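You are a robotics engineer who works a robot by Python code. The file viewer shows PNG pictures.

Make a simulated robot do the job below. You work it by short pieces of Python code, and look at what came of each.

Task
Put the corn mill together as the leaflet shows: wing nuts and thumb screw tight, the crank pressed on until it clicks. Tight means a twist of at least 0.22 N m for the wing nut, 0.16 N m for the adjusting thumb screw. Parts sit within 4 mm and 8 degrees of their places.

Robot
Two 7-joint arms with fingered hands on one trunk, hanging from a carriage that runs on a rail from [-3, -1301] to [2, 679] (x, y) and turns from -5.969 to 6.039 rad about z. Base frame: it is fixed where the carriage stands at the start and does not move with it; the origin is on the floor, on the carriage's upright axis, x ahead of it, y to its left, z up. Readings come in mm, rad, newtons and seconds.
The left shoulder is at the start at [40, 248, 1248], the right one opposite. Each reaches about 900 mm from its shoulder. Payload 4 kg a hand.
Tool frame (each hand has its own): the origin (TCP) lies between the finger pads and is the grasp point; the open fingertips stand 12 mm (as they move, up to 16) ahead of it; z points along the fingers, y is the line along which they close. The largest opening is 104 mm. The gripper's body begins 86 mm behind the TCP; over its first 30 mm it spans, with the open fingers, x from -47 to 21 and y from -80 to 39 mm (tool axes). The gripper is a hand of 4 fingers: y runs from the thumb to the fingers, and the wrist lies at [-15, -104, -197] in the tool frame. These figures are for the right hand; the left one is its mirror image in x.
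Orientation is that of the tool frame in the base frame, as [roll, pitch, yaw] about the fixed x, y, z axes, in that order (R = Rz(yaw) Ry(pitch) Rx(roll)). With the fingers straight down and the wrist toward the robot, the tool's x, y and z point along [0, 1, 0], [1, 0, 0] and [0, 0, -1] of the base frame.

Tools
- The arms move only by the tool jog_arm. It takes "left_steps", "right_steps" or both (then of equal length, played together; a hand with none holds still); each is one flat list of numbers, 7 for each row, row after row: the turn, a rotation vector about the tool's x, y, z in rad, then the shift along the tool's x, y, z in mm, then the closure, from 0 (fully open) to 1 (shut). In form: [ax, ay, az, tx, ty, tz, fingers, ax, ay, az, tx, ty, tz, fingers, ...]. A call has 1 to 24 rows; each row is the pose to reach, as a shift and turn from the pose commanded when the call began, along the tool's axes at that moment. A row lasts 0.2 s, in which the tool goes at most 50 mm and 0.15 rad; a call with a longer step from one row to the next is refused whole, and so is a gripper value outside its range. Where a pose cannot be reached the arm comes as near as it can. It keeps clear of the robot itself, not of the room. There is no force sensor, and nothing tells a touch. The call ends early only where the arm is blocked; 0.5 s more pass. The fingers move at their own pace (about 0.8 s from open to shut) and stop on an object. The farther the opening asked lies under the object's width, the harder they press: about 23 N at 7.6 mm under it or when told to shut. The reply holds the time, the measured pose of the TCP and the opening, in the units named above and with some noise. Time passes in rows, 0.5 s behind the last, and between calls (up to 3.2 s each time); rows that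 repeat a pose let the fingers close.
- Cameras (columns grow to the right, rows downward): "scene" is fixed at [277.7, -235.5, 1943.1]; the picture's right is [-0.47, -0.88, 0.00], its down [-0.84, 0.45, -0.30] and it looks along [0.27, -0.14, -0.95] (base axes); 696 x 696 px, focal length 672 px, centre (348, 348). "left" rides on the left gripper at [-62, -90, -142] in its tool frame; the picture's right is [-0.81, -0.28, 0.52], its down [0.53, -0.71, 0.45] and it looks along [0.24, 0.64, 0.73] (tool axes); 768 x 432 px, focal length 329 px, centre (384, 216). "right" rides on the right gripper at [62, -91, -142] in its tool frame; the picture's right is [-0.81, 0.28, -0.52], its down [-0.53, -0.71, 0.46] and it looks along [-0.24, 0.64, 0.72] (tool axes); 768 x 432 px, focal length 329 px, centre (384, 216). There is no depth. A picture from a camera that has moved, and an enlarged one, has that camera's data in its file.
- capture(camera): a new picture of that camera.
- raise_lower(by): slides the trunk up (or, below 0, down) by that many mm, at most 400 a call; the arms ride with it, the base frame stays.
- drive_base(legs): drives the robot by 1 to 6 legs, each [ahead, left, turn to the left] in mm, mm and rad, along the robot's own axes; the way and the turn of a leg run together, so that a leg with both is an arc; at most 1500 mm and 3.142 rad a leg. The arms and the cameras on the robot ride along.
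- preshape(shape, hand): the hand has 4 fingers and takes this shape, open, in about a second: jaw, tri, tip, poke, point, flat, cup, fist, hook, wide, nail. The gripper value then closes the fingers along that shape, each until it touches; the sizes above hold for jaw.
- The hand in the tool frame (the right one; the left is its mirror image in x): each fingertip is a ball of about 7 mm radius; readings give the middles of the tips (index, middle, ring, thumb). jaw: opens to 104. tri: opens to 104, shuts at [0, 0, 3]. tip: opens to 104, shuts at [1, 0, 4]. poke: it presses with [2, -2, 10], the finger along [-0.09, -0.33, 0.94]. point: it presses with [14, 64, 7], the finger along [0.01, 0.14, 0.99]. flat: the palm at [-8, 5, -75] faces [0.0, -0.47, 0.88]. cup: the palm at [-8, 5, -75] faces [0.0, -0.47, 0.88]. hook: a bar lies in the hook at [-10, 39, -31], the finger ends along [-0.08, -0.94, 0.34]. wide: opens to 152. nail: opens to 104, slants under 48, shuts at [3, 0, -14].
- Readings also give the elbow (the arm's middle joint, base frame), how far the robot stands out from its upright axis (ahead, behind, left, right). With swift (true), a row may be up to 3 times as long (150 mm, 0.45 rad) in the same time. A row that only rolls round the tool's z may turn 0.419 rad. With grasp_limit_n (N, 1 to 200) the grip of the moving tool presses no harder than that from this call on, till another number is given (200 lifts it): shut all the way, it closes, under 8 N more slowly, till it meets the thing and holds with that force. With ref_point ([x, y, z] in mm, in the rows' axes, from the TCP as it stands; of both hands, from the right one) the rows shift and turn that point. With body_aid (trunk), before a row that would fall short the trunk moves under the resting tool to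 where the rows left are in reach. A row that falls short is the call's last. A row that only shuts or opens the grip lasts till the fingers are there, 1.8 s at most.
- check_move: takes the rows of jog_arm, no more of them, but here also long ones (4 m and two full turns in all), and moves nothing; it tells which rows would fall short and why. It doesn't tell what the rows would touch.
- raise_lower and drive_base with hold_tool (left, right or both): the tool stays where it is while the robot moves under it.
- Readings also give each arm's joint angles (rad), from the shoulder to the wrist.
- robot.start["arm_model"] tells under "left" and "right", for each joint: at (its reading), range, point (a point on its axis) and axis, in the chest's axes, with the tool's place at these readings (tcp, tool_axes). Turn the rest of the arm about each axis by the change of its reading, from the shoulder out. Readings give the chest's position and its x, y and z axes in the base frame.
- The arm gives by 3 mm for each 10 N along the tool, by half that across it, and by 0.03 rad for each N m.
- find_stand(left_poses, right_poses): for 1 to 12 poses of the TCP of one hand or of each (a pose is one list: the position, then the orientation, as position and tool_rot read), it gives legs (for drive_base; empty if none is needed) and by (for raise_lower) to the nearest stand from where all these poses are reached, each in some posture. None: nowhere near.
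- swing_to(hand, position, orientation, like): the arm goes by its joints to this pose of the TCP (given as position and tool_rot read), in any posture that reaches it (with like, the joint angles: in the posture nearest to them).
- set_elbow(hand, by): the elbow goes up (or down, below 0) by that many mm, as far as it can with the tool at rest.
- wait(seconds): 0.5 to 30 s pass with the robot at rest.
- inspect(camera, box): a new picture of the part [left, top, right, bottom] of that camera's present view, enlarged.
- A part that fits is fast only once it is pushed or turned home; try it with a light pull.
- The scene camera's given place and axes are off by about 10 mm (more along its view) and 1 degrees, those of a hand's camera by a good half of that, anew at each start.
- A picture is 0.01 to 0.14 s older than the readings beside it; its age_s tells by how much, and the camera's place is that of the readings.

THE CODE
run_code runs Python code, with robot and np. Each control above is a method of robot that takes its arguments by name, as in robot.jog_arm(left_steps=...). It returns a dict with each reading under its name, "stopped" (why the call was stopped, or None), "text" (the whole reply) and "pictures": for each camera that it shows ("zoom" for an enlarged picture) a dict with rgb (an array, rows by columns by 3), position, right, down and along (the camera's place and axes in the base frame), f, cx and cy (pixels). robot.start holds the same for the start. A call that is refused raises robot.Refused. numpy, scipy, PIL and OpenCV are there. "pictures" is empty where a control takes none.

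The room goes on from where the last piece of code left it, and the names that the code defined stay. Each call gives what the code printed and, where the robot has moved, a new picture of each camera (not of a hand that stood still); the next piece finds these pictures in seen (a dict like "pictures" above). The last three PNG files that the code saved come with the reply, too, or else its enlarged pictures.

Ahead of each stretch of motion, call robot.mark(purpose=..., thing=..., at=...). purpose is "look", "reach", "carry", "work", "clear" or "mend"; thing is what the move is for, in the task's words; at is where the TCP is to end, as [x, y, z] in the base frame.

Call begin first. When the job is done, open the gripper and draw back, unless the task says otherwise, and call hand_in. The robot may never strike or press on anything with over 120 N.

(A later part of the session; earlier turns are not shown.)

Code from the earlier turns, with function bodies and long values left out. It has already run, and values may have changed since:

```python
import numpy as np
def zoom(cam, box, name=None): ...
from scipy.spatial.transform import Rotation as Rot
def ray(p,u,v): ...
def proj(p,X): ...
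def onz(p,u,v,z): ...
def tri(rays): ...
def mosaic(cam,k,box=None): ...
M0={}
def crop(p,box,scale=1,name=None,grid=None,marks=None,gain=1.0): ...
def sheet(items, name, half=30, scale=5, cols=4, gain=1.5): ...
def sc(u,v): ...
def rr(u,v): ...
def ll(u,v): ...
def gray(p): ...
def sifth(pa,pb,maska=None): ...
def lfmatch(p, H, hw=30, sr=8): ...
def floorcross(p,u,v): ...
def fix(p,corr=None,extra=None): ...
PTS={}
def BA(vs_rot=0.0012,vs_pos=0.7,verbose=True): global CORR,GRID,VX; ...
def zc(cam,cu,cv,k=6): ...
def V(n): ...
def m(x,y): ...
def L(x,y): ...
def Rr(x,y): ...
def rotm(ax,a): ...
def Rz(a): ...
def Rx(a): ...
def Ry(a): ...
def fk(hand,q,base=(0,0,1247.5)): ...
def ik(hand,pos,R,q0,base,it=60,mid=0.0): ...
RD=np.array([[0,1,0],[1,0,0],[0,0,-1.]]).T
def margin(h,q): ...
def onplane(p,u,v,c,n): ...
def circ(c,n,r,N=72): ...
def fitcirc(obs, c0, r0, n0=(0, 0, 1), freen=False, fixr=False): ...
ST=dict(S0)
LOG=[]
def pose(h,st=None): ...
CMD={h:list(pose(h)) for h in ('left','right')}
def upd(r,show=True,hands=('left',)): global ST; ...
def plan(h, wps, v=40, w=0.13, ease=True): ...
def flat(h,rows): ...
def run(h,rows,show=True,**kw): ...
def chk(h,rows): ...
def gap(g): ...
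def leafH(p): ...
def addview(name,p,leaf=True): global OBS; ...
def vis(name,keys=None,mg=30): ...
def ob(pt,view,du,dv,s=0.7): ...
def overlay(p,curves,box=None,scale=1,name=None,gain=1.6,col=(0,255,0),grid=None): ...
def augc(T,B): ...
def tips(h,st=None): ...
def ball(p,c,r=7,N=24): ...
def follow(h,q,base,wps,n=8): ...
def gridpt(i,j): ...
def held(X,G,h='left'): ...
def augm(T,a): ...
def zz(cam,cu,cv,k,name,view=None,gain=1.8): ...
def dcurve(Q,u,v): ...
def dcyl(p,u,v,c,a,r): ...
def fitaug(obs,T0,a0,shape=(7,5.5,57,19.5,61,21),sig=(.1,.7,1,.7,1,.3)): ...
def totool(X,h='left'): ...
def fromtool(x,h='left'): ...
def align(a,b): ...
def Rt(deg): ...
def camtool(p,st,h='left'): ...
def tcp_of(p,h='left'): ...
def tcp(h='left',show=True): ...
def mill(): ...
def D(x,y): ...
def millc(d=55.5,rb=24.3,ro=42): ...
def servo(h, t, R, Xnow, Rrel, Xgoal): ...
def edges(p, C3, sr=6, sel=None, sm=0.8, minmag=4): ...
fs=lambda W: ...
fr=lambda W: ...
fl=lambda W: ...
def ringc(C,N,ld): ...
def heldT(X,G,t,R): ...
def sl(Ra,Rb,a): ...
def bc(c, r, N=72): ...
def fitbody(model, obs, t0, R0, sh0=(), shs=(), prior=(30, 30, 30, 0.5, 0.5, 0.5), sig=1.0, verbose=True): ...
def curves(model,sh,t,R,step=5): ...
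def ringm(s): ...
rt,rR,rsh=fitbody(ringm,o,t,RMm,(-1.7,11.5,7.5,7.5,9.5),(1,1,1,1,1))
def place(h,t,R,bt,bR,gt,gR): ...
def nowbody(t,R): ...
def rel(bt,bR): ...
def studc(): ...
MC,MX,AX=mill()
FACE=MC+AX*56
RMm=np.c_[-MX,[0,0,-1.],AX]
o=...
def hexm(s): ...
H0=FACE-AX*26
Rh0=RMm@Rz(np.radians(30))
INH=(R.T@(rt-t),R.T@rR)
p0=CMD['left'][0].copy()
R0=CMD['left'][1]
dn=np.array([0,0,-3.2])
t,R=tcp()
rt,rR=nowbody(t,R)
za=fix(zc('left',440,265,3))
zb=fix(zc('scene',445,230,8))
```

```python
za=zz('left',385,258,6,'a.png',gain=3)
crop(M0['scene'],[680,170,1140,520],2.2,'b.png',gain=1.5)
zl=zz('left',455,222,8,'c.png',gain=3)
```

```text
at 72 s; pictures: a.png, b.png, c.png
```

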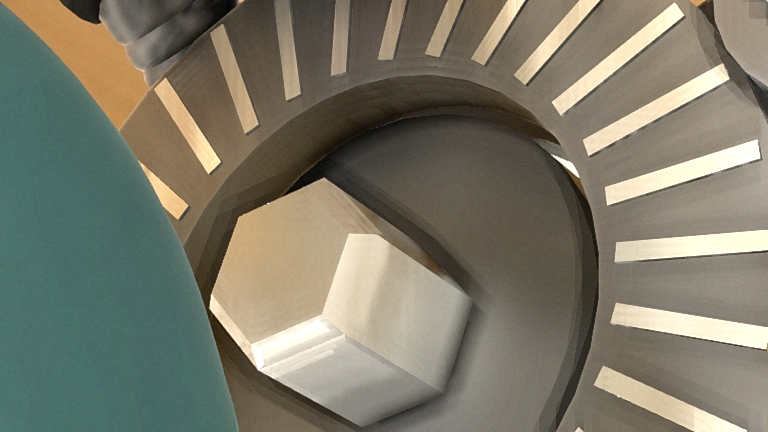

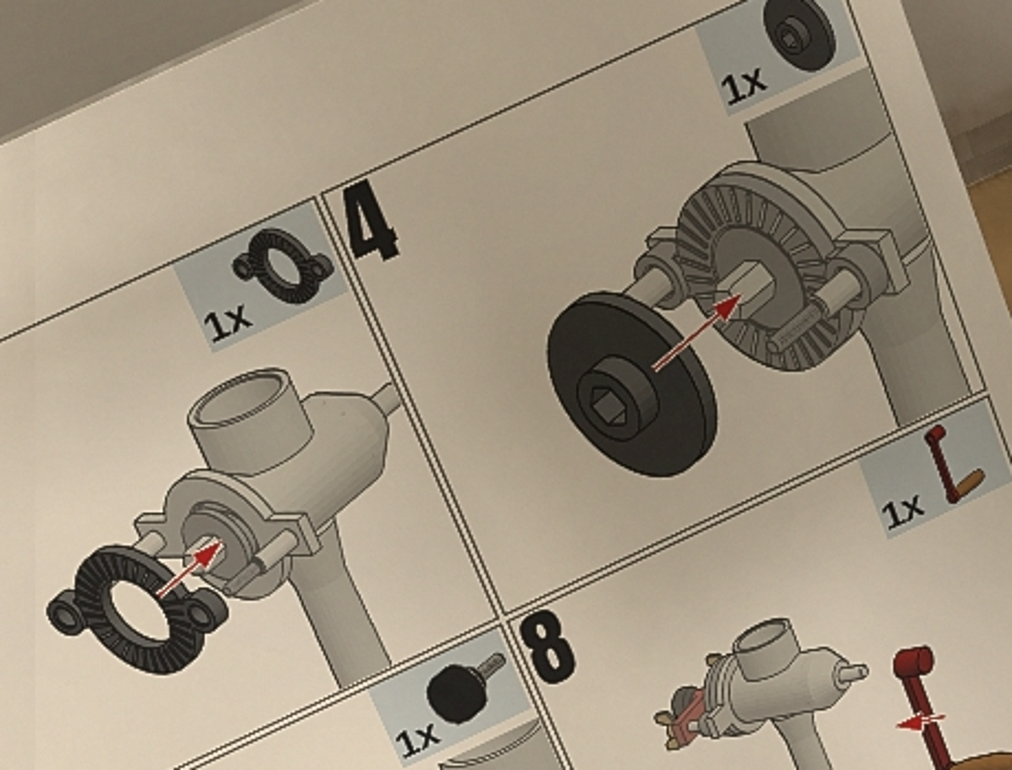

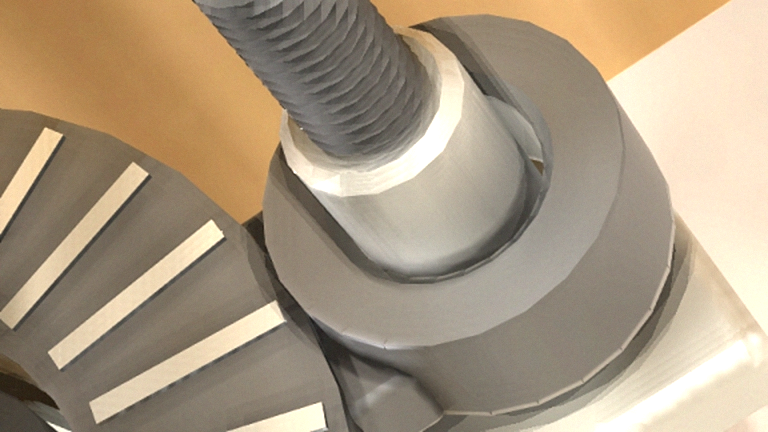

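```python
def lugm(s): return dict(F=bc((0,0,0),s[0],360),h=bc((0,0,0),s[1],360),b=bc((0,0,11),s[0],360))
lt,lR,ls=fitbody(lugm,[(zl,'F',[(264,210),(275,275),(320,325),(385,347),(470,330),(560,270),(612,200),(622,120),(540,27),(470,15)]),(zl,'h',[(410,283),(470,272),(520,240),(548,190),(550,130)]),(zl,'b',[(445,413),(540,405),(630,340),(672,240)])],FACE+54*MX-AX*18.4,RMm,(12,7.7),(.2,1),prior=(5,.1,5,.003,.003,.001))
def slm(s): return dict(e=bc((0,0,0),s[0],360),c=('cyl',(0,0,5),s[0]))
st,sR,ss=fitbody(slm,[(zl,'e',[(300,180),(345,196),(400,182),(450,140),(466,90)]),(zl,'c',[(282,150),(375,265),(468,70),(528,165)])],FACE+54*MX-AX*29,RMm,(6,),(.5,),prior=(5,1,5,.001,.001,.001))
print('lug',(lt-FACE)@RMm,'sleeve',(st-FACE)@RMm)
def hexm(s):
    d={f'c{k}':np.array([s[0]*np.cos(k*np.pi/3),s[0]*np.sin(k*np.pi/3),0]) for k in range(6)}
    d.update({f'r{k}':np.array([s[3]*np.cos(k*np.pi/3),s[3]*np.sin(k*np.pi/3),s[1]]) for k in range(6)})
    d['collar']=bc((0,0,s[1]),s[2],360); return d
ht,hR,hs=fitbody(hexm,[(za,'c3',[(349,234)]),(za,'c4',[(320,316)]),(za,'c5',[(252,344)]),(za,'r3',[(472,301)]),(za,'r4',[(443,391)]),(za,'r5',[(364,427)]),(za,'collar',[(535,140),(430,113),(330,160)])],FACE-AX*26,RMm@Rz(np.radians(15)),(7,18,22.3,8.66),(1,1,.5,.5),prior=(5,.3,5,.01,.01,1))
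rel(ht,hR)
overlay(za,curves(hexm,hs,ht,hR),box=[0,0,768,432],scale=1.3,name='a.png',gain=3); _=overlay(zl,curves(lugm,ls,lt,lR)+curves(slm,ss,st,sR),box=[0,0,768,432],scale=1.3,name='b.png',gain=2.5)
```

```text
t [ 668.39  -565.818 1005.125] rot vs R0 (deg) [ 0.09   0.079 -0.   ] shape [11.895  7.725] rms 2.23 sd [0.039 0.1   0.084] [0.173 0.172 0.057]
t [ 667.978 -555.246 1005.848] rot vs R0 (deg) [0.003 0.029 0.   ] shape [5.968] rms 2.14 sd [0.075 0.985 0.753] [0.057 0.061 0.057]
lug [-54.308  -0.345 -18.395] sleeve [-53.867  -1.067 -28.965]
t [ 613.382 -558.008 1003.66 ] rot vs R0 (deg) [ 1.048 -1.579 -3.009] shape [ 7.472 18.411 22.976  8.951] rms 1.33 sd [0.164 0.301 0.246] [0.589 0.62  0.661]
body vs mill [  0.722   1.12  -26.048] [ 1.247 -1.431 11.99 ]
a.png box [0, 0, 768, 432] scale 1.3
b.png box [0, 0, 768, 432] scale 1.3
at 72 s; pictures: a.png, b.png
```

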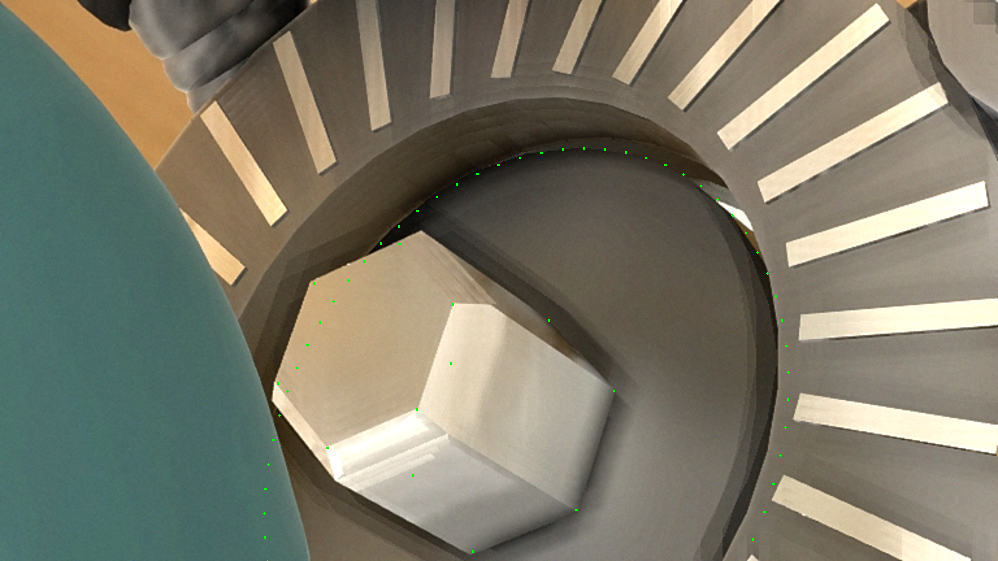

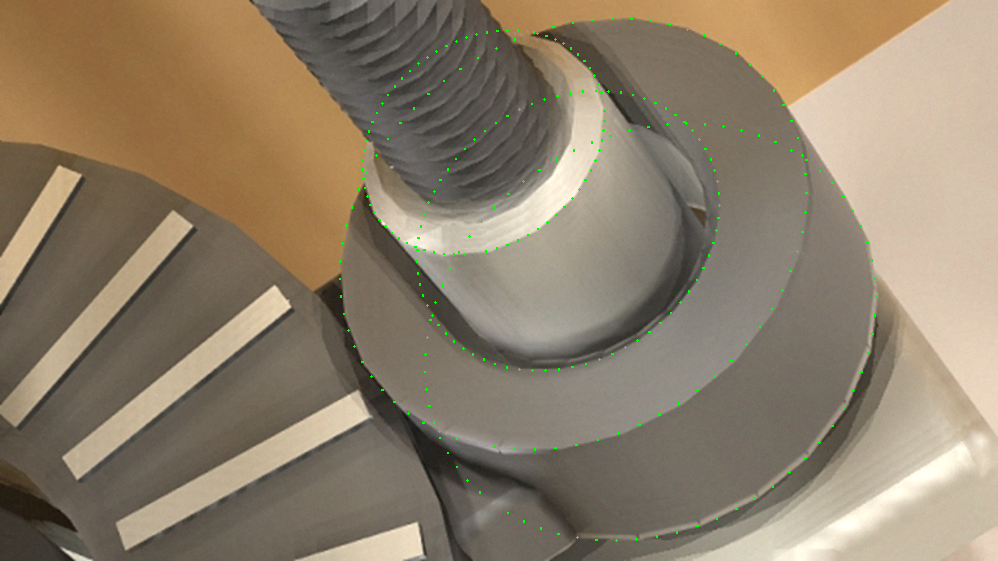

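```python
p0=CMD['left'][0].copy(); R0=CMD['left'][1]
sh=RMm@np.array([2.2,1.2,0])
robot.mark(purpose='work',thing='ring burr',at=[610,-574,1002])
r=run('left',[(p0-AX*8,R0,1),(p0-AX*8+sh,R0,1),(p0-AX*5+sh,R0,1),(p0-AX*2+sh,R0,1),(p0+sh*.8,R0,1)]); t,R=tcp()
za=fix(zc('left',440,265,3)); zb=fix(zc('scene',445,230,8))
overlay(za,curves(ringm,rsh,FACE-AX*8,RMm),box=[0,0,768,432],scale=1.3,name='a.png',gain=2.3); _=overlay(zb,curves(ringm,rsh,FACE-AX*8,RMm),box=[0,0,696,696],scale=1.4,name='b.png',gain=2)
```

```text
t 73.5 stopped None
left [ 610.3 -575.1 1003.5] dev [0.147 2.052 0.419] rotdev [ 0.001 -0.006  0.005] gap 85.8 
 q [0.955, 0.771, -1.094, 1.59, 1.649, -0.785, 2.435] elbow [403.9, -78.4, 1112.1] 
 tips [[-7.6, 44.9, 5.5], [8.3, 41.7, 3.7], [24.7, -4.2, -65.2], [-1.0, -46.7, 3.5]]
base [1.5, -400.0, -0.397] [-1.8, -400.8, 1246.5]
tcp [ 610.248 -575.433 1005.044] dev [0.095 1.718 1.963] rotdev [-0.001 -0.006  0.005]
a.png box [0, 0, 768, 432] scale 1.3
b.png box [0, 0, 696, 696] scale 1.4
at 74 s; pictures: scene, left, a.png, b.png
```

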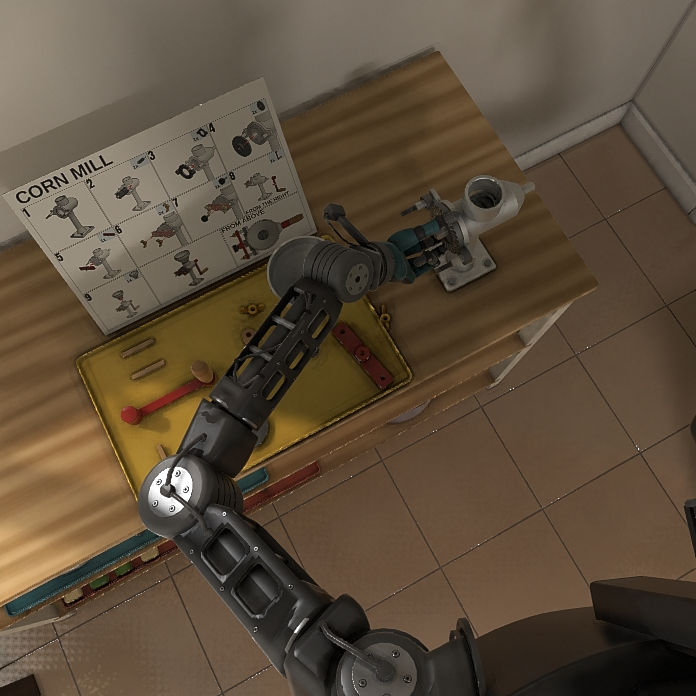

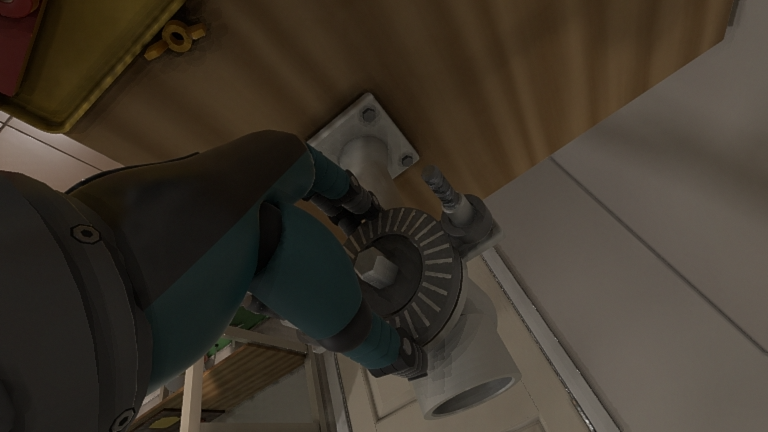

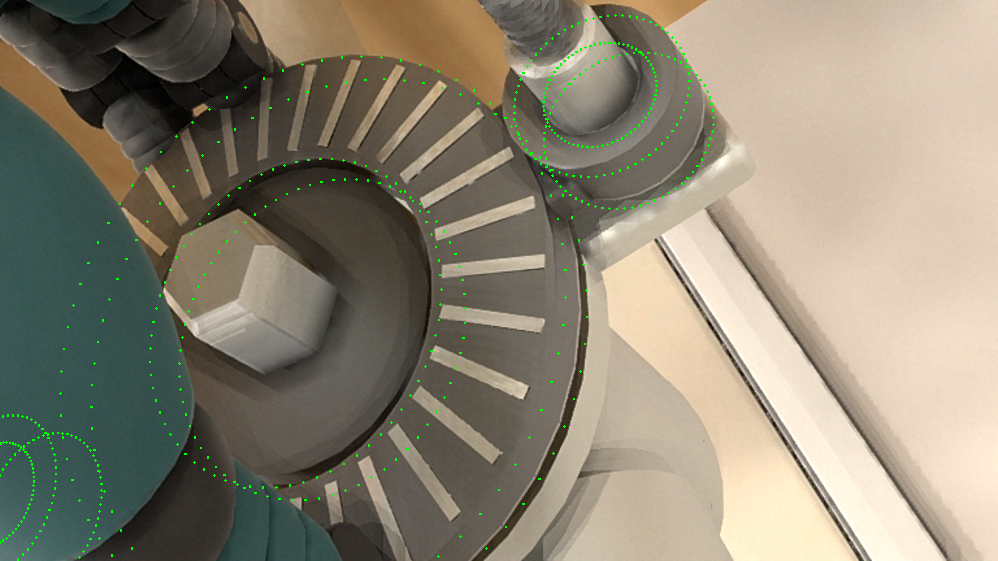

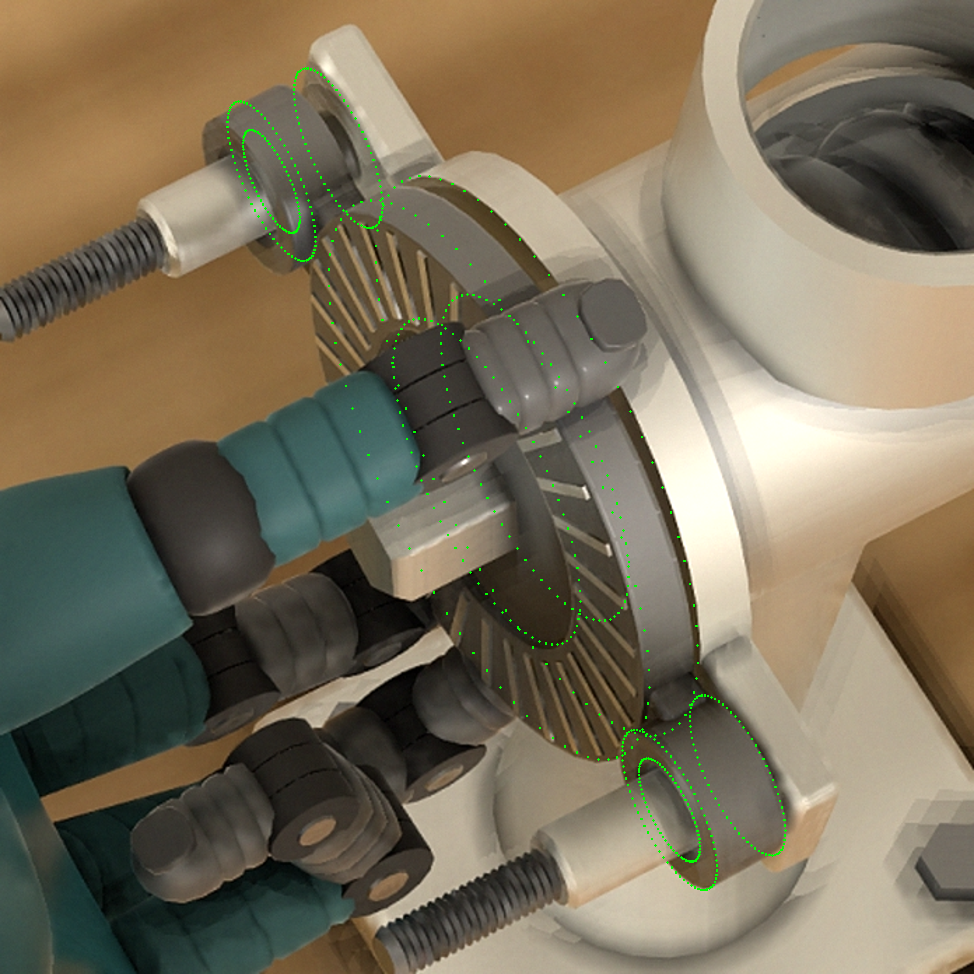

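```python
p0=CMD['left'][0].copy(); R0=CMD['left'][1]
R1=R0@Ry(np.radians(3.5)); sh=RMm@np.array([-1.5,-1.2,0])
robot.mark(purpose='work',thing='ring burr',at=[612,-578,1004])
r=run('left',[(p0+sh+AX*1.5,R0@Ry(np.radians(2)),1),(p0+sh+AX*3.5,R1,1),(p0+sh+AX*5,R1,1)]); t,R=tcp()
za=fix(zc('left',440,265,3)); zb=fix(zc('scene',445,230,8))
overlay(za,curves(ringm,rsh,FACE-AX*8,RMm),box=[0,0,768,432],scale=1.3,name='a.png',gain=2.3); _=overlay(zb,curves(ringm,rsh,FACE-AX*8,RMm),box=[0,0,696,696],scale=1.4,name='b.png',gain=2)
```

```text
t 74.3 stopped None
left [ 611.3 -577.9 1006. ] dev [-0.339  4.256  1.719] rotdev [ 0.    -0.004  0.006] gap 85.9 
 q [0.96, 0.74, -1.075, 1.531, 1.716, -0.846, 2.327] elbow [408.9, -85.2, 1113.5] 
 tips [[-7.6, 44.9, 5.5], [8.3, 41.7, 3.7], [24.7, -4.2, -65.2], [0.1, -46.6, 4.0]]
base [1.5, -399.9, -0.397] [-2.0, -400.4, 1246.6]
tcp [ 612.396 -577.042 1004.639] dev [0.757 5.114 0.358] rotdev [ 0.    -0.003  0.006]
a.png box [0, 0, 768, 432] scale 1.3
b.png box [0, 0, 696, 696] scale 1.4
at 74 s; pictures: scene, a.png, b.png
```

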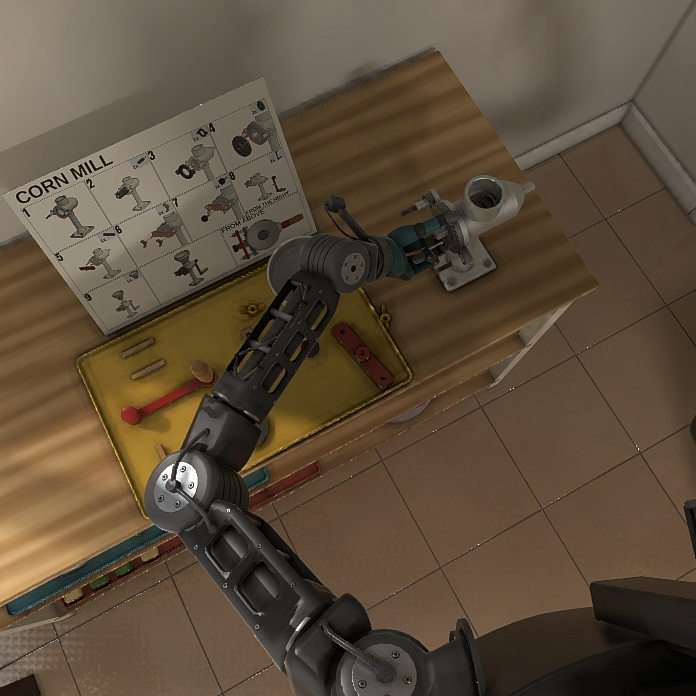

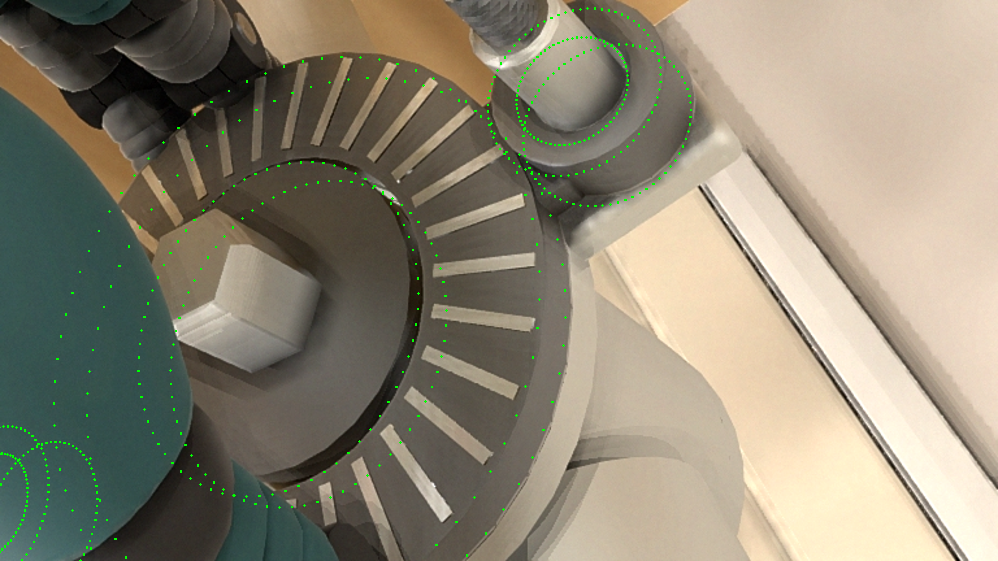

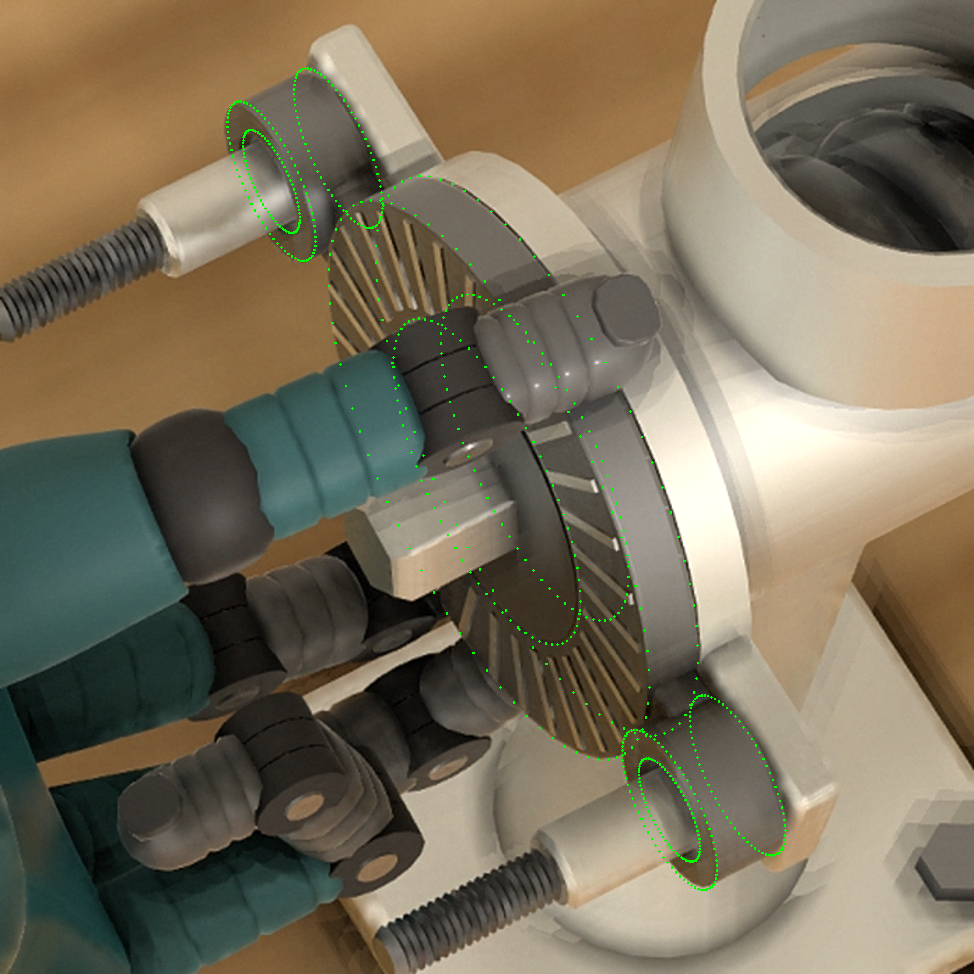

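```python
s0,r0,l0,l9=V('s0'),V('r0'),V('l0'),V('l9')
def discm(s):
    Rh,rh,ro,zp,zb_,zh=s
    d={f'c{k}':np.array([Rh*np.cos(k*np.pi/3),Rh*np.sin(k*np.pi/3),0]) for k in range(6)}
    d['hub']=bc((0,0,0),rh,360); d['hubb']=bc((0,0,zh),rh,360); d['rim']=bc((0,0,zp),ro,360); d['rimb']=bc((0,0,zb_),ro,360); return d
H=PTS['hexh']
cs=[(972+(x-150)/3,1464+(y-150)/3) for x,y in [(147,71),(209,103),(210,178),(150,217),(85,184),(84,110)]]
cw=np.array([onz(s0,u,v,H[2])-H for u,v in cs]); print(np.linalg.norm(cw,axis=1),np.degrees(np.arctan2(cw[:,1],cw[:,0]))%60)
ang=np.mean(np.degrees(np.arctan2(cw[:,1],cw[:,0]))%60)
Rd0=Rz(np.radians(ang-90))@RD   # body x along a corner
dsh=(9.6,15.5,38,10,16,10)
overlay(l9,curves(discm,dsh,H,Rd0),name='a.png',gain=2); _=overlay(r0,curves(discm,dsh,H,Rd0),name='b.png',gain=2)
```

```text
[10.269 10.125 10.09  10.207 10.096 10.223] [34.382 36.222 33.546 36.126 35.065 33.68 ]
a.png box [459, 403, 768, 753] scale 2.856
b.png box [457, 706, 795, 981] scale 2.961
at 74 s; pictures: a.png, b.png
```

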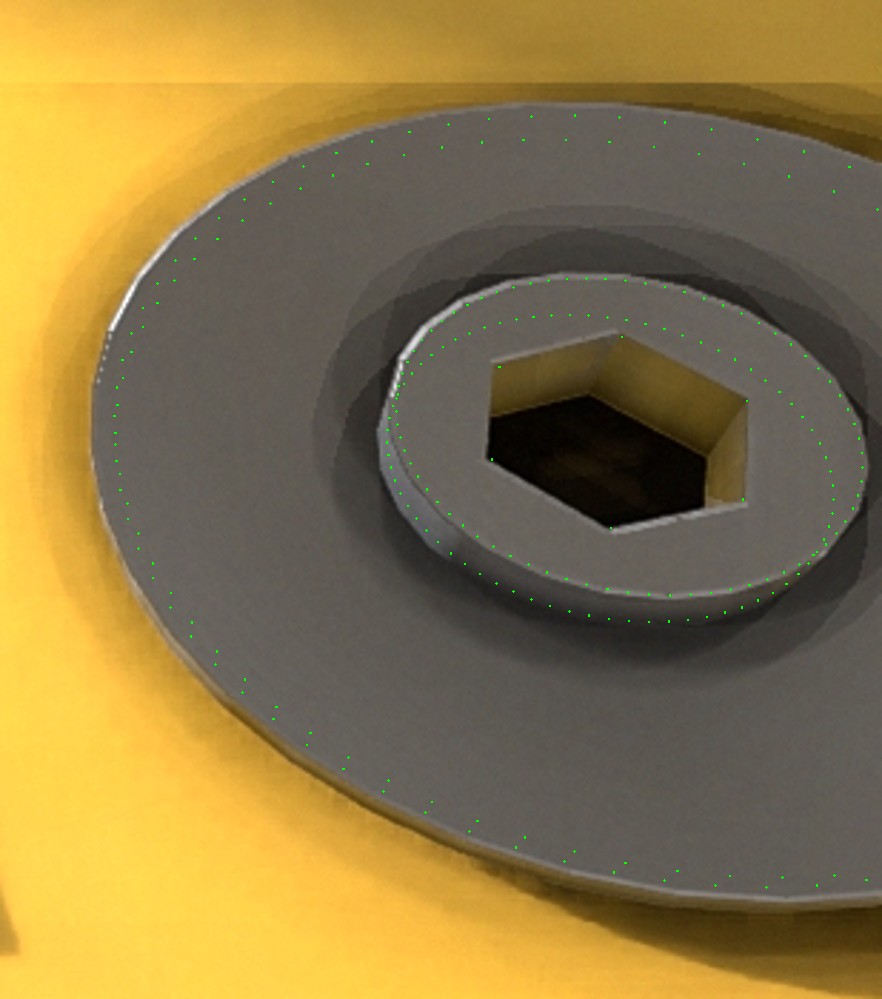

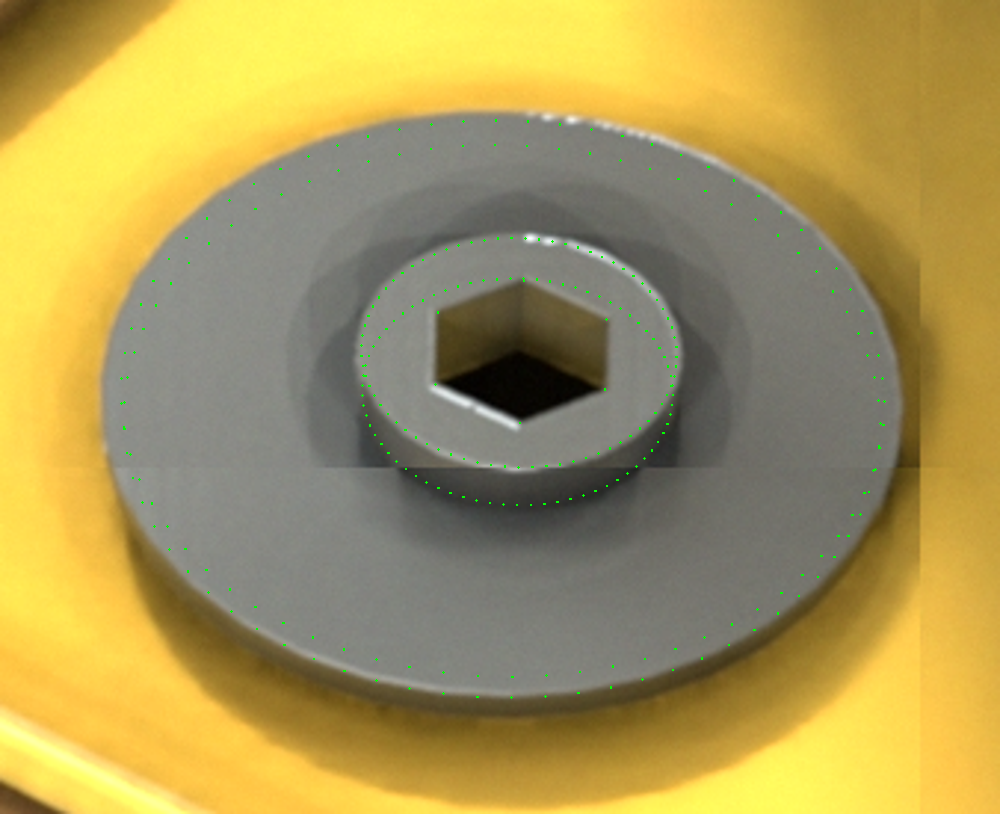

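```python
p0=CMD['left'][0].copy(); R0=CMD['left'][1]
Rdg=Rz(np.radians(12-(90-ang)-60))@RD; print(12-(90-ang)-60)
robot.mark(purpose='clear',thing='ring burr',at=[606,-520,1012])
r=run('left',[(p0-AX*4,R0,gap(92)),(p0-AX*5+[1,0,1],R0,gap(102))],show=False)
Gd=H+[0,0,0.8]
rows=plan('left',[([610,-520,1010],RMm,gap(100)),([585,-420,1035],sl(RMm,Rdg,.2),gap(80)),([540,-240,985],sl(RMm,Rdg,.75),gap(55)),(Gd+[0,0,45],Rdg,gap(48))],v=42)
print(len(rows),chk('left',rows))
robot.mark(purpose='reach',thing='disc burr',at=[float(v) for v in Gd])
r=run('left',rows); t,R=tcp()
addview('l12',mosaic('left',2),leaf=False)
sheet(vis('l12',['hexh','barA','barB','barC','screw','nut2','cyl','nut','hub'],mg=15),'a.png',half=50,scale=3)
zb=fix(zc('scene',445,230,8)); _=overlay(zb,curves(ringm,rsh,FACE-AX*8,RMm),box=[0,0,696,696],scale=1.4,name='b.png',gain=2)
```

```text
-103.16306188585742
25 left hand would fall short: row 9, 10, 11, 12, 13, 14, 15, 16, 17, 18, 19, 20, 21, 22, 23, 24 (row 9: joint 3, 7 at its end (1 is at the shoulder); short by 17.0 mm and 0.14 rad; another posture of the arm reaches the last pose; with body_aid the robot looks for a place from which the rows are in reach)
left fingertips at the last pose, as now bent (base frame): [[503.0, -208.0, 883.0], [519.0, -216.0, 883.0], [549.0, -155.0, 947.0], [537.0, -99.0, 886.0]]
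t 80.2 stopped None
left [ 591.7 -394.8 1033.1] dev [  66.756 -238.534  145.973] rotdev [-0.192 -1.483 -1.479] gap 48.1 
 q [2.238, 1.204, -2.545, 2.0, 2.332, -0.492, 3.03] elbow [356.7, 41.5, 1307.8] 
 tips [[-8.8, 29.6, 4.2], [9.1, 31.0, 4.0], [24.3, -6.9, -55.6], [-0.6, -32.9, 3.1]]
base [1.5, -399.9, -0.397] [-1.9, -401.0, 1247.0]
tcp [ 590.927 -393.13  1034.2  ] dev [  65.983 -236.864  147.073] rotdev [-0.193 -1.481 -1.477]
b.png box [0, 0, 696, 696] scale 1.4
at 80 s; pictures: scene, left, a.png, b.png
```

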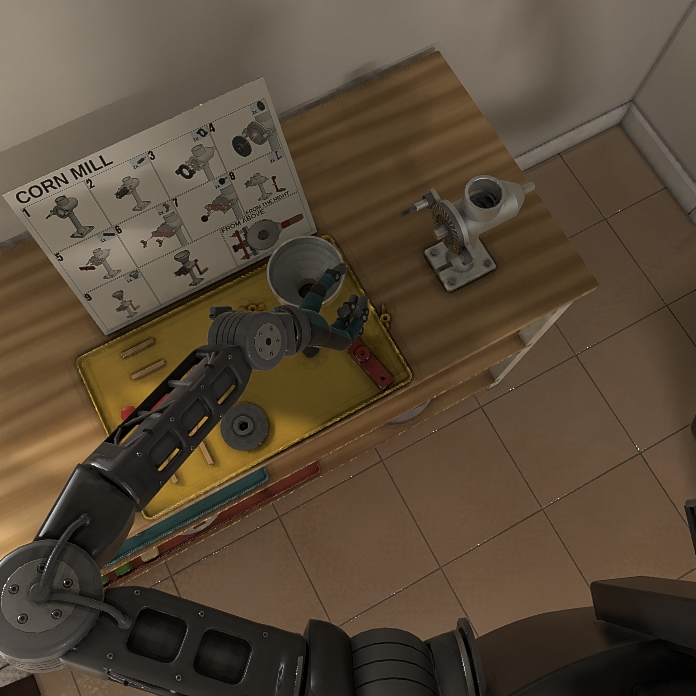

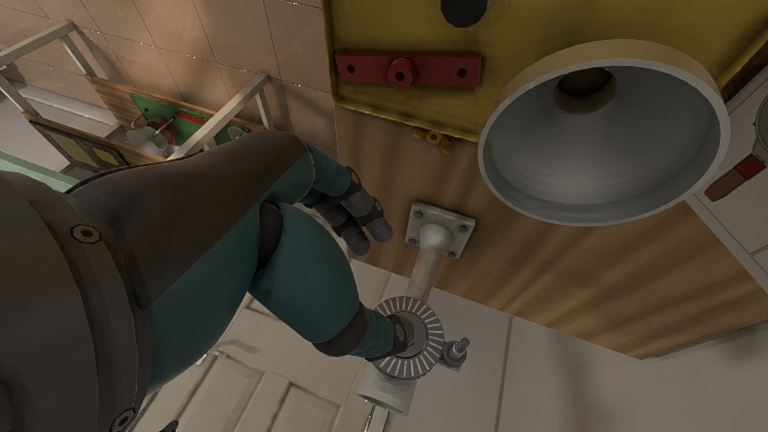

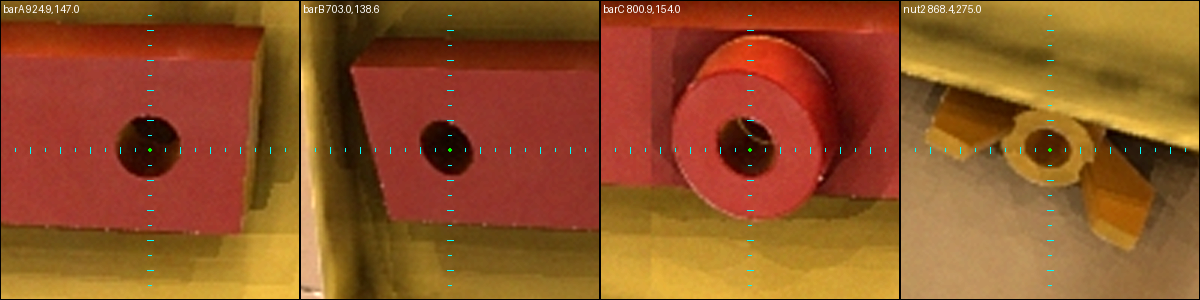

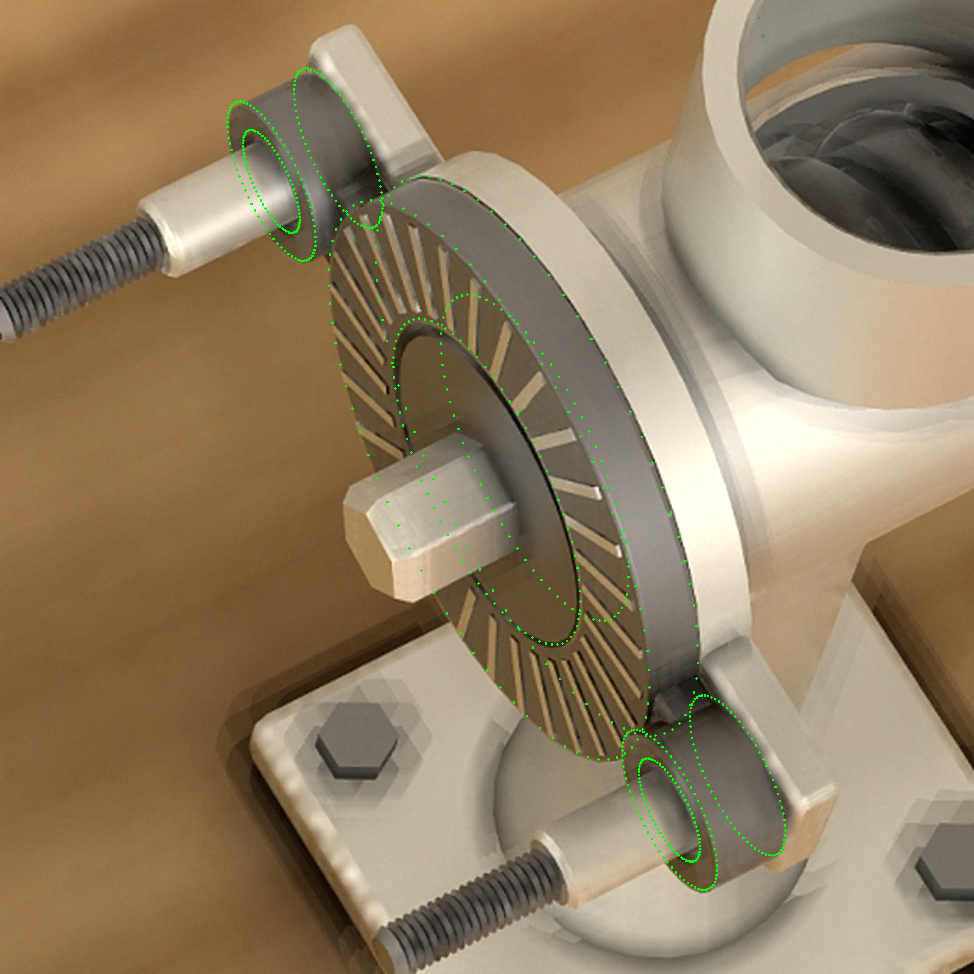

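```python
print(LOG[-2]['text'][:400]); print('---'); print(LOG[-1]['text'][:900])
CMD['left']=list(tcp(show=False)); print(CMD['left'][1])
Rdg=Rz(np.radians(12-(90-ang)+60))@RD
Rc=CMD['left'][1]; print(np.degrees(Rot.from_matrix(Rdg@Rc.T).magnitude()),np.degrees(Rot.from_matrix(RMm@Rc.T).magnitude()))
rows=plan('left',[([560,-280,1015],sl(Rc,Rdg,.5),gap(48)),([530,-175,940],sl(Rc,Rdg,.92),gap(48)),(Gd+[0,0,45],Rdg,gap(48))],v=42)
print(len(rows),chk('left',rows))
BASE=(-400.5,-0.3925,1247)
print(follow('left',np.array(ST['left_joint angles']),BASE,[(p,R) for p,R,c in rows[2::3]],n=2))
```

```text
time: 79.2
left_position: [580.1, -389.6, 1032.6]
left_tool_rot: [-1.819, -0.529, -2.486]
left_finger_gap: 73.3
left_shape: tri
left_fingertips: [[-8.6, 43.4, 4.3], [8.9, 42.8, 3.7], [25.0, -6.6, -55.0], [-0.2, -43.0, 3.0]]
left_joint angles: [2.262, 1.248, -2.573, 2.044, 2.278, -0.483, 3.002]
left_elbow: [348.1, 52.3, 1300.9]
left hand out of reach, approached as far as the arm can: row 9 (row 9:
---
time: 80.2
left_position: [591.7, -394.8, 1033.1]
left_tool_rot: [-1.856, -0.563, -2.433]
left_finger_gap: 48.1
left_shape: tri
left_fingertips: [[-8.8, 29.6, 4.2], [9.1, 31.0, 4.0], [24.3, -6.9, -55.6], [-0.6, -32.9, 3.1]]
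left_joint angles: [2.238, 1.204, -2.545, 2.0, 2.332, -0.492, 3.03]
left_elbow: [356.7, 41.5, 1307.8]
right_position: [229.4, -891.9, 1194.4]
right_tool_rot: [3.141, 0.0, 1.178]
right_finger_gap: 103.4
right_shape: jaw
right_fingertips: [[5.8, 57.6, 3.7], [-11.2, 59.0, 3.8], [-26.9, 59.8, 0.2], [0.4, -59.7, 2.4]]
right_joint angles: [0.379, 1.14, 0.307, 2.335, 1.272, -1.864, 0.595]
right_elbow: [-105.0, -950.5, 1138.6]
left joints allow a turn about the tool's z of: [0.0, -0.698]
trunk travel left (down, up): [-449.0, 314.0]
robot x, y, heading: [1.5, -399.9, -0.397]
stands out: [576.0, 94.0, 624.0, 628.0]
chest position: [-1.9, -401.0, 1247.0]
chest axes: [[0.924, -0
[[-0.64  -0.573  0.511]
 [-0.552 -0.121 -0.825]
 [ 0.535 -0.81  -0.239]]
147.52686542656153 50.48301357009331
20 every row is in reach
left fingertips at the last pose, as now bent (base frame): [[553.0, -157.0, 884.0], [549.0, -139.0, 884.0], [507.0, -136.0, 943.0], [491.0, -167.0, 884.0]]
(array([ 0.977,  1.619, -1.345,  2.323,  0.754, -1.276,  1.748]), np.float64(0.3), np.float64(0.01))
at 80 s; pictures: scene
```

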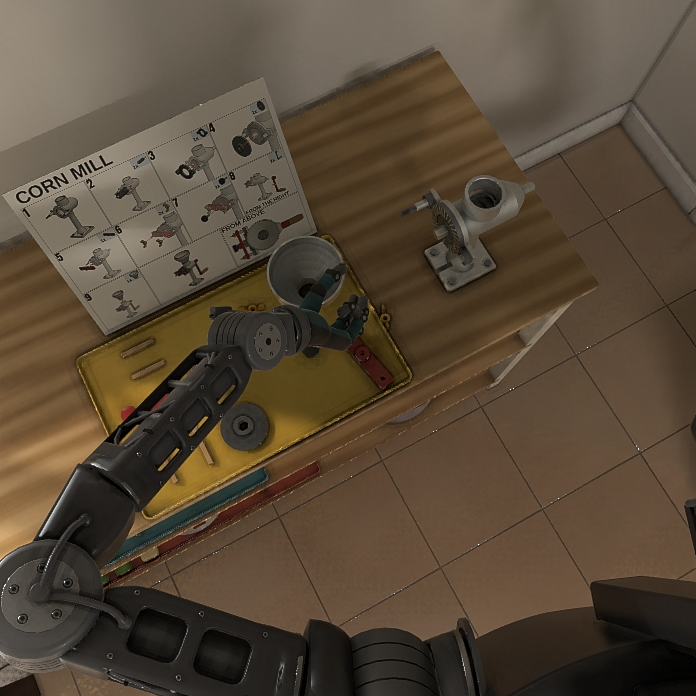

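```python
for k,d in dict(barA=(-.7,-1.3),barB=(-1.3,-.7),barC=(-1.7,-1.3),nut2=(-1.3,-1)).items(): ob(k,'l12',*d)
s=BA(verbose=False); MC,MX,AX=mill(); FACE=MC+AX*56; RMm=np.c_[-MX,[0,0,-1.],AX]; H=PTS['hexh']; print(FACE,H)
s0,r0,l0=V('s0'),V('r0'),V('l0')
obs=[(s0,*sc(*w)) for w in [(534,424),(611,352),(689,424),(611,496)]]+[(l0,*ll(*w)) for w in [(659,434),(813,336),(968,434),(813,530)]]+[(r0,*rr(*w)) for w in [(744,420),(820,362),(911,455),(850,515)]]
HOP=fitcirc(obs,[686,-363,930],63); print(HOP)
def handsph(h,c):
    g=52*(1-c); m_=1 if h=='left' else -1
    S=[(0,-g-8,3,8),(0,-g-16,-20,11),(0,-max(50,g+2),-55,16),(0,-55,-90,22),(-8,g+8,3,8),(9,g+8,3,8),(-8,min(g+22,64),-22,10),(10,min(g+22,64),-22,10),(28,min(g+22,64),-25,10),(0,42,-62,20),(27,38,-62,20),(12,0,-100,36),(15,-45,-125,40),(15,-71,-153,45),(15,-104,-197,58),(-62,-90,-142,24),(-30,-90,-150,20)]
    S=np.array(S,float); S[:,0]*=m_; return S
def dcylv(P,c,r,z0,z1):
    dr=np.linalg.norm(P[:,:2]-np.array(c[:2]),axis=1)-r; dz=np.maximum(z0-P[:,2],P[:,2]-z1)
    return np.where((dr<0)&(dz<0),np.maximum(dr,dz),np.hypot(np.clip(dr,0,None),np.clip(dz,0,None)))
def dseg(P,a,b,r):
    a,b=np.array(a,float),np.array(b,float); t=np.clip((P-a)@(b-a)/((b-a)@(b-a)),0,1); return np.linalg.norm(P-a-t[:,None]*(b-a),axis=1)-r
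OBST=dict(hopper=lambda P:dcylv(P,HOP[0],65,880,HOP[0][2]),handle=lambda P:dcylv(P,(626,-140),14,825,923),screw=lambda P:dcylv(P,PTS['screw'],16,825,866),
 table=lambda P:np.where((P[:,0]>410)&(P[:,1]>-870),P[:,2]-824,999),leaflet=lambda P:np.where((P[:,1]>-470)&(P[:,1]<30)&(P[:,2]<1130),-(P-[790,0,822])@np.array([.866,0,-.5]),999),
 neck=lambda P:dcylv(P,(614,-634),31,1000,1067),barrel=lambda P:dseg(P,FACE+AX*30,FACE+AX*95,31),column=lambda P:dcylv(P,(614,-634),22,822,1000),
 studF=lambda P:dseg(P,FACE+54*MX,MC+54*MX,5),studN=lambda P:dseg(P,FACE-54*MX,MC-54*MX,5))
def clear(h,rows,extra=None,skip=()):
    out={}
    for i,(p,R,c) in enumerate(rows):
        S=handsph(h,c)
        if extra is not None: S=np.r_[S,extra]
        P=p+S[:,:3]@R.T
        for k,f in OBST.items():
            if k in skip: continue
            d=f(P)-S[:,3]; j=d.argmin()
            if k not in out or d[j]<out[k][0]: out[k]=(round(float(d[j])),i+1,int(j))
    return {k:v for k,v in out.items() if v[0]<35}
def go(h,rows,dry=False,extra=None,**kw):
    c=chk(h,rows).split('\n')[0]; print(len(rows),'rows;',c,'; near:',clear(h,rows,extra))
    if dry or not c.startswith('every row'): return None
    for i in range(0,len(rows),24):
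        r=run(h,rows[i:i+24],show=i+24>=len(rows),**kw)
        if r['stopped'] or 'out of reach' in r['text']: print('SHORT',r['text']); CMD[h]=list(tcp(h,False)); break
    return r
Gd=H+[0,0,0.8]
rows=plan('left',[([560,-280,1015],sl(Rc,Rdg,.5),gap(48)),([530,-175,940],sl(Rc,Rdg,.92),gap(48)),(Gd+[0,0,40],Rdg,gap(48))],v=42)
robot.mark(purpose='reach',thing='disc burr',at=[float(v) for v in Gd])
r=go('left',rows); t,R=tcp()
za=fix(zc('left',430,300,2.2))
dsh=(10.1,16,40,10,16.5,10); Rd0=Rz(np.radians(ang-90))@RD
_=overlay(za,curves(discm,dsh,H,Rd0),box=[0,0,768,432],scale=1.3,name='a.png',gain=2)
```

```text
[ 613.705 -583.863 1004.971] [ 524.635 -156.059  841.433]
(array([ 684.788, -363.488,  929.378]), np.float64(63.49530280605168), array([0., 0., 1.]), np.float64(1.842569740263753))
20 rows; every row is in reach ; near: {'handle': (31, 19, 6)}
t 84.7 stopped None
left [ 522.7 -159.1  881.9] dev [-1.935 -3.041 -0.333] rotdev [ 0.006 -0.006  0.004] gap 47.5 
 q [1.766, 1.595, -2.339, 2.302, 0.454, -1.201, 1.763] elbow [271.2, 107.6, 1232.9] 
 tips [[-7.8, 30.6, 4.5], [9.1, 31.0, 4.0], [25.4, -6.6, -55.6], [-0.6, -32.9, 3.1]]
base [1.5, -399.9, -0.397] [-0.1, -400.3, 1248.0]
tcp [ 522.415 -160.031  880.92 ] dev [-2.22  -3.972 -1.312] rotdev [ 0.005 -0.007  0.004]
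a.png box [0, 0, 768, 432] scale 1.3
at 85 s; pictures: scene, left, a.png
```

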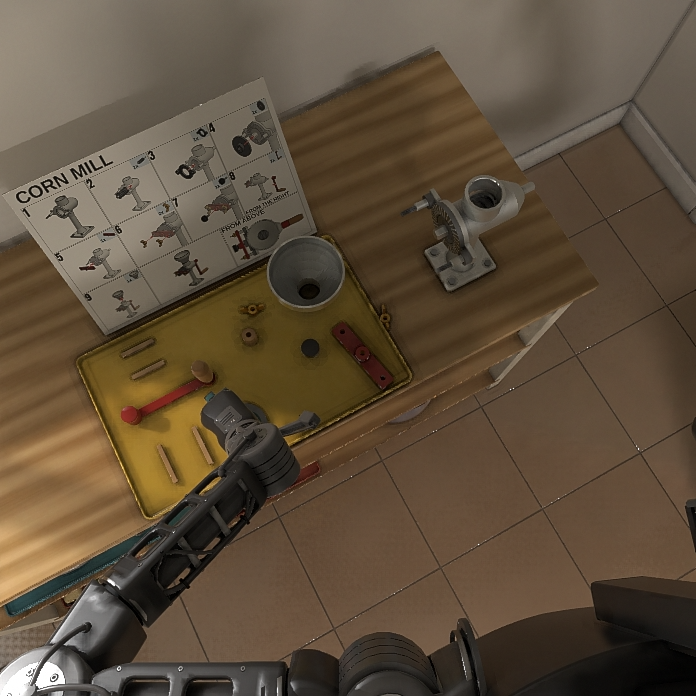

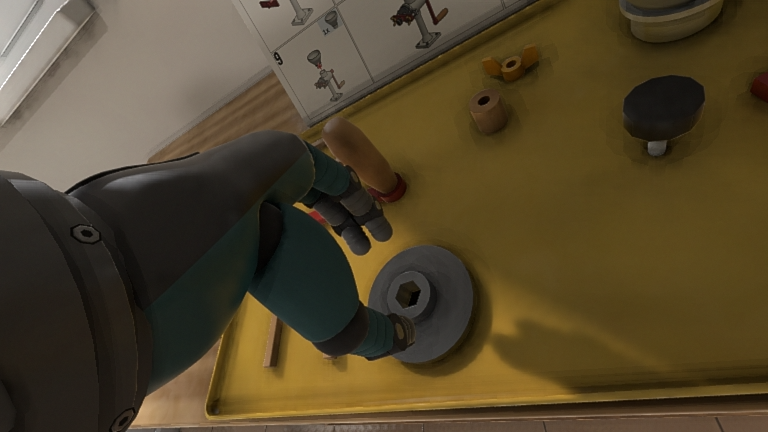

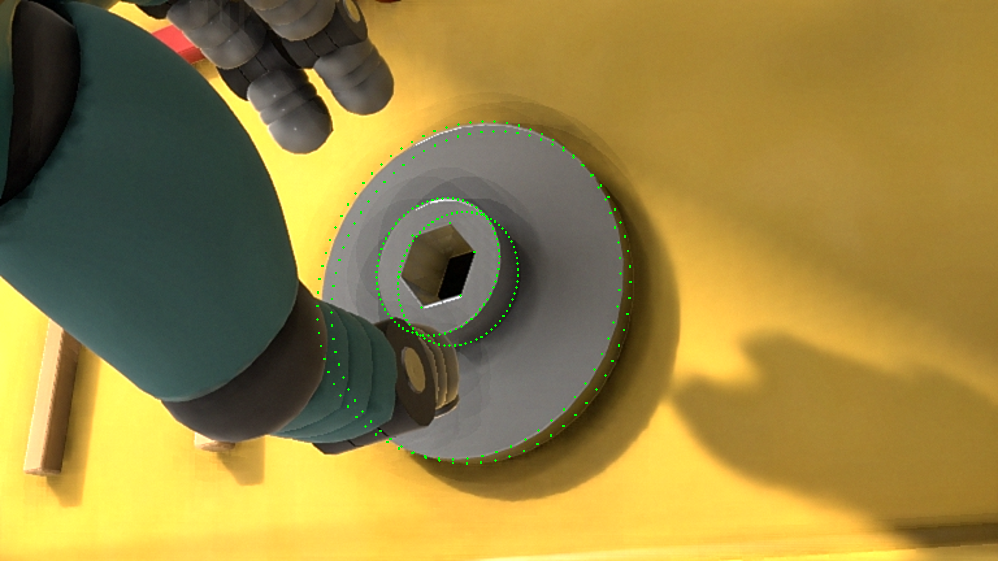

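```python
def rebase(h='left'):
    t,R=tcp(h,False); CMD[h]=[t.copy(),R.copy()]; return t,R
ZS=zz('left',662,115,4,'b.png',gain=2.5); ZN=zz('left',510,68,6,'c.png',gain=2.5)
rebase()
rows=plan('left',[(Gd+[0,0,14],Rdg,gap(46)),(Gd+[0,0,0.3],Rdg,gap(44))],v=18)
r=go('left',rows); t,R=tcp()
print((t+np.array(ST['left_fingertips'])@R.T-H)@Rdg)
```

```text
3 rows; every row is in reach ; near: {'handle': (27, 2, 9), 'table': (8, 3, 0)}
t 85.9 stopped None
left [ 523.2 -154.5  843.1] dev [-1.435  1.559  0.567] rotdev [-0.002 -0.003  0.004] gap 44.0 
 q [1.691, 1.527, -2.375, 2.227, 0.38, -1.122, 1.873] elbow [292.4, 97.5, 1230.2] 
 tips [[-8.1, 28.7, 4.4], [8.9, 28.7, 3.8], [25.4, -6.6, -55.6], [-0.8, -29.5, 3.3]]
base [1.5, -399.9, -0.397] [-0.1, -400.3, 1248.0]
tcp [ 523.473 -154.764  844.186] dev [-1.163  1.295  1.653] rotdev [-0.005 -0.003  0.005]
[[ -6.412  28.008   1.55 ]
 [ 10.591  27.926   1.051]
 [ 27.275  -7.555 -58.19 ]
 [  0.616 -30.228   0.592]]
at 86 s; pictures: scene, left, b.png, c.png
```

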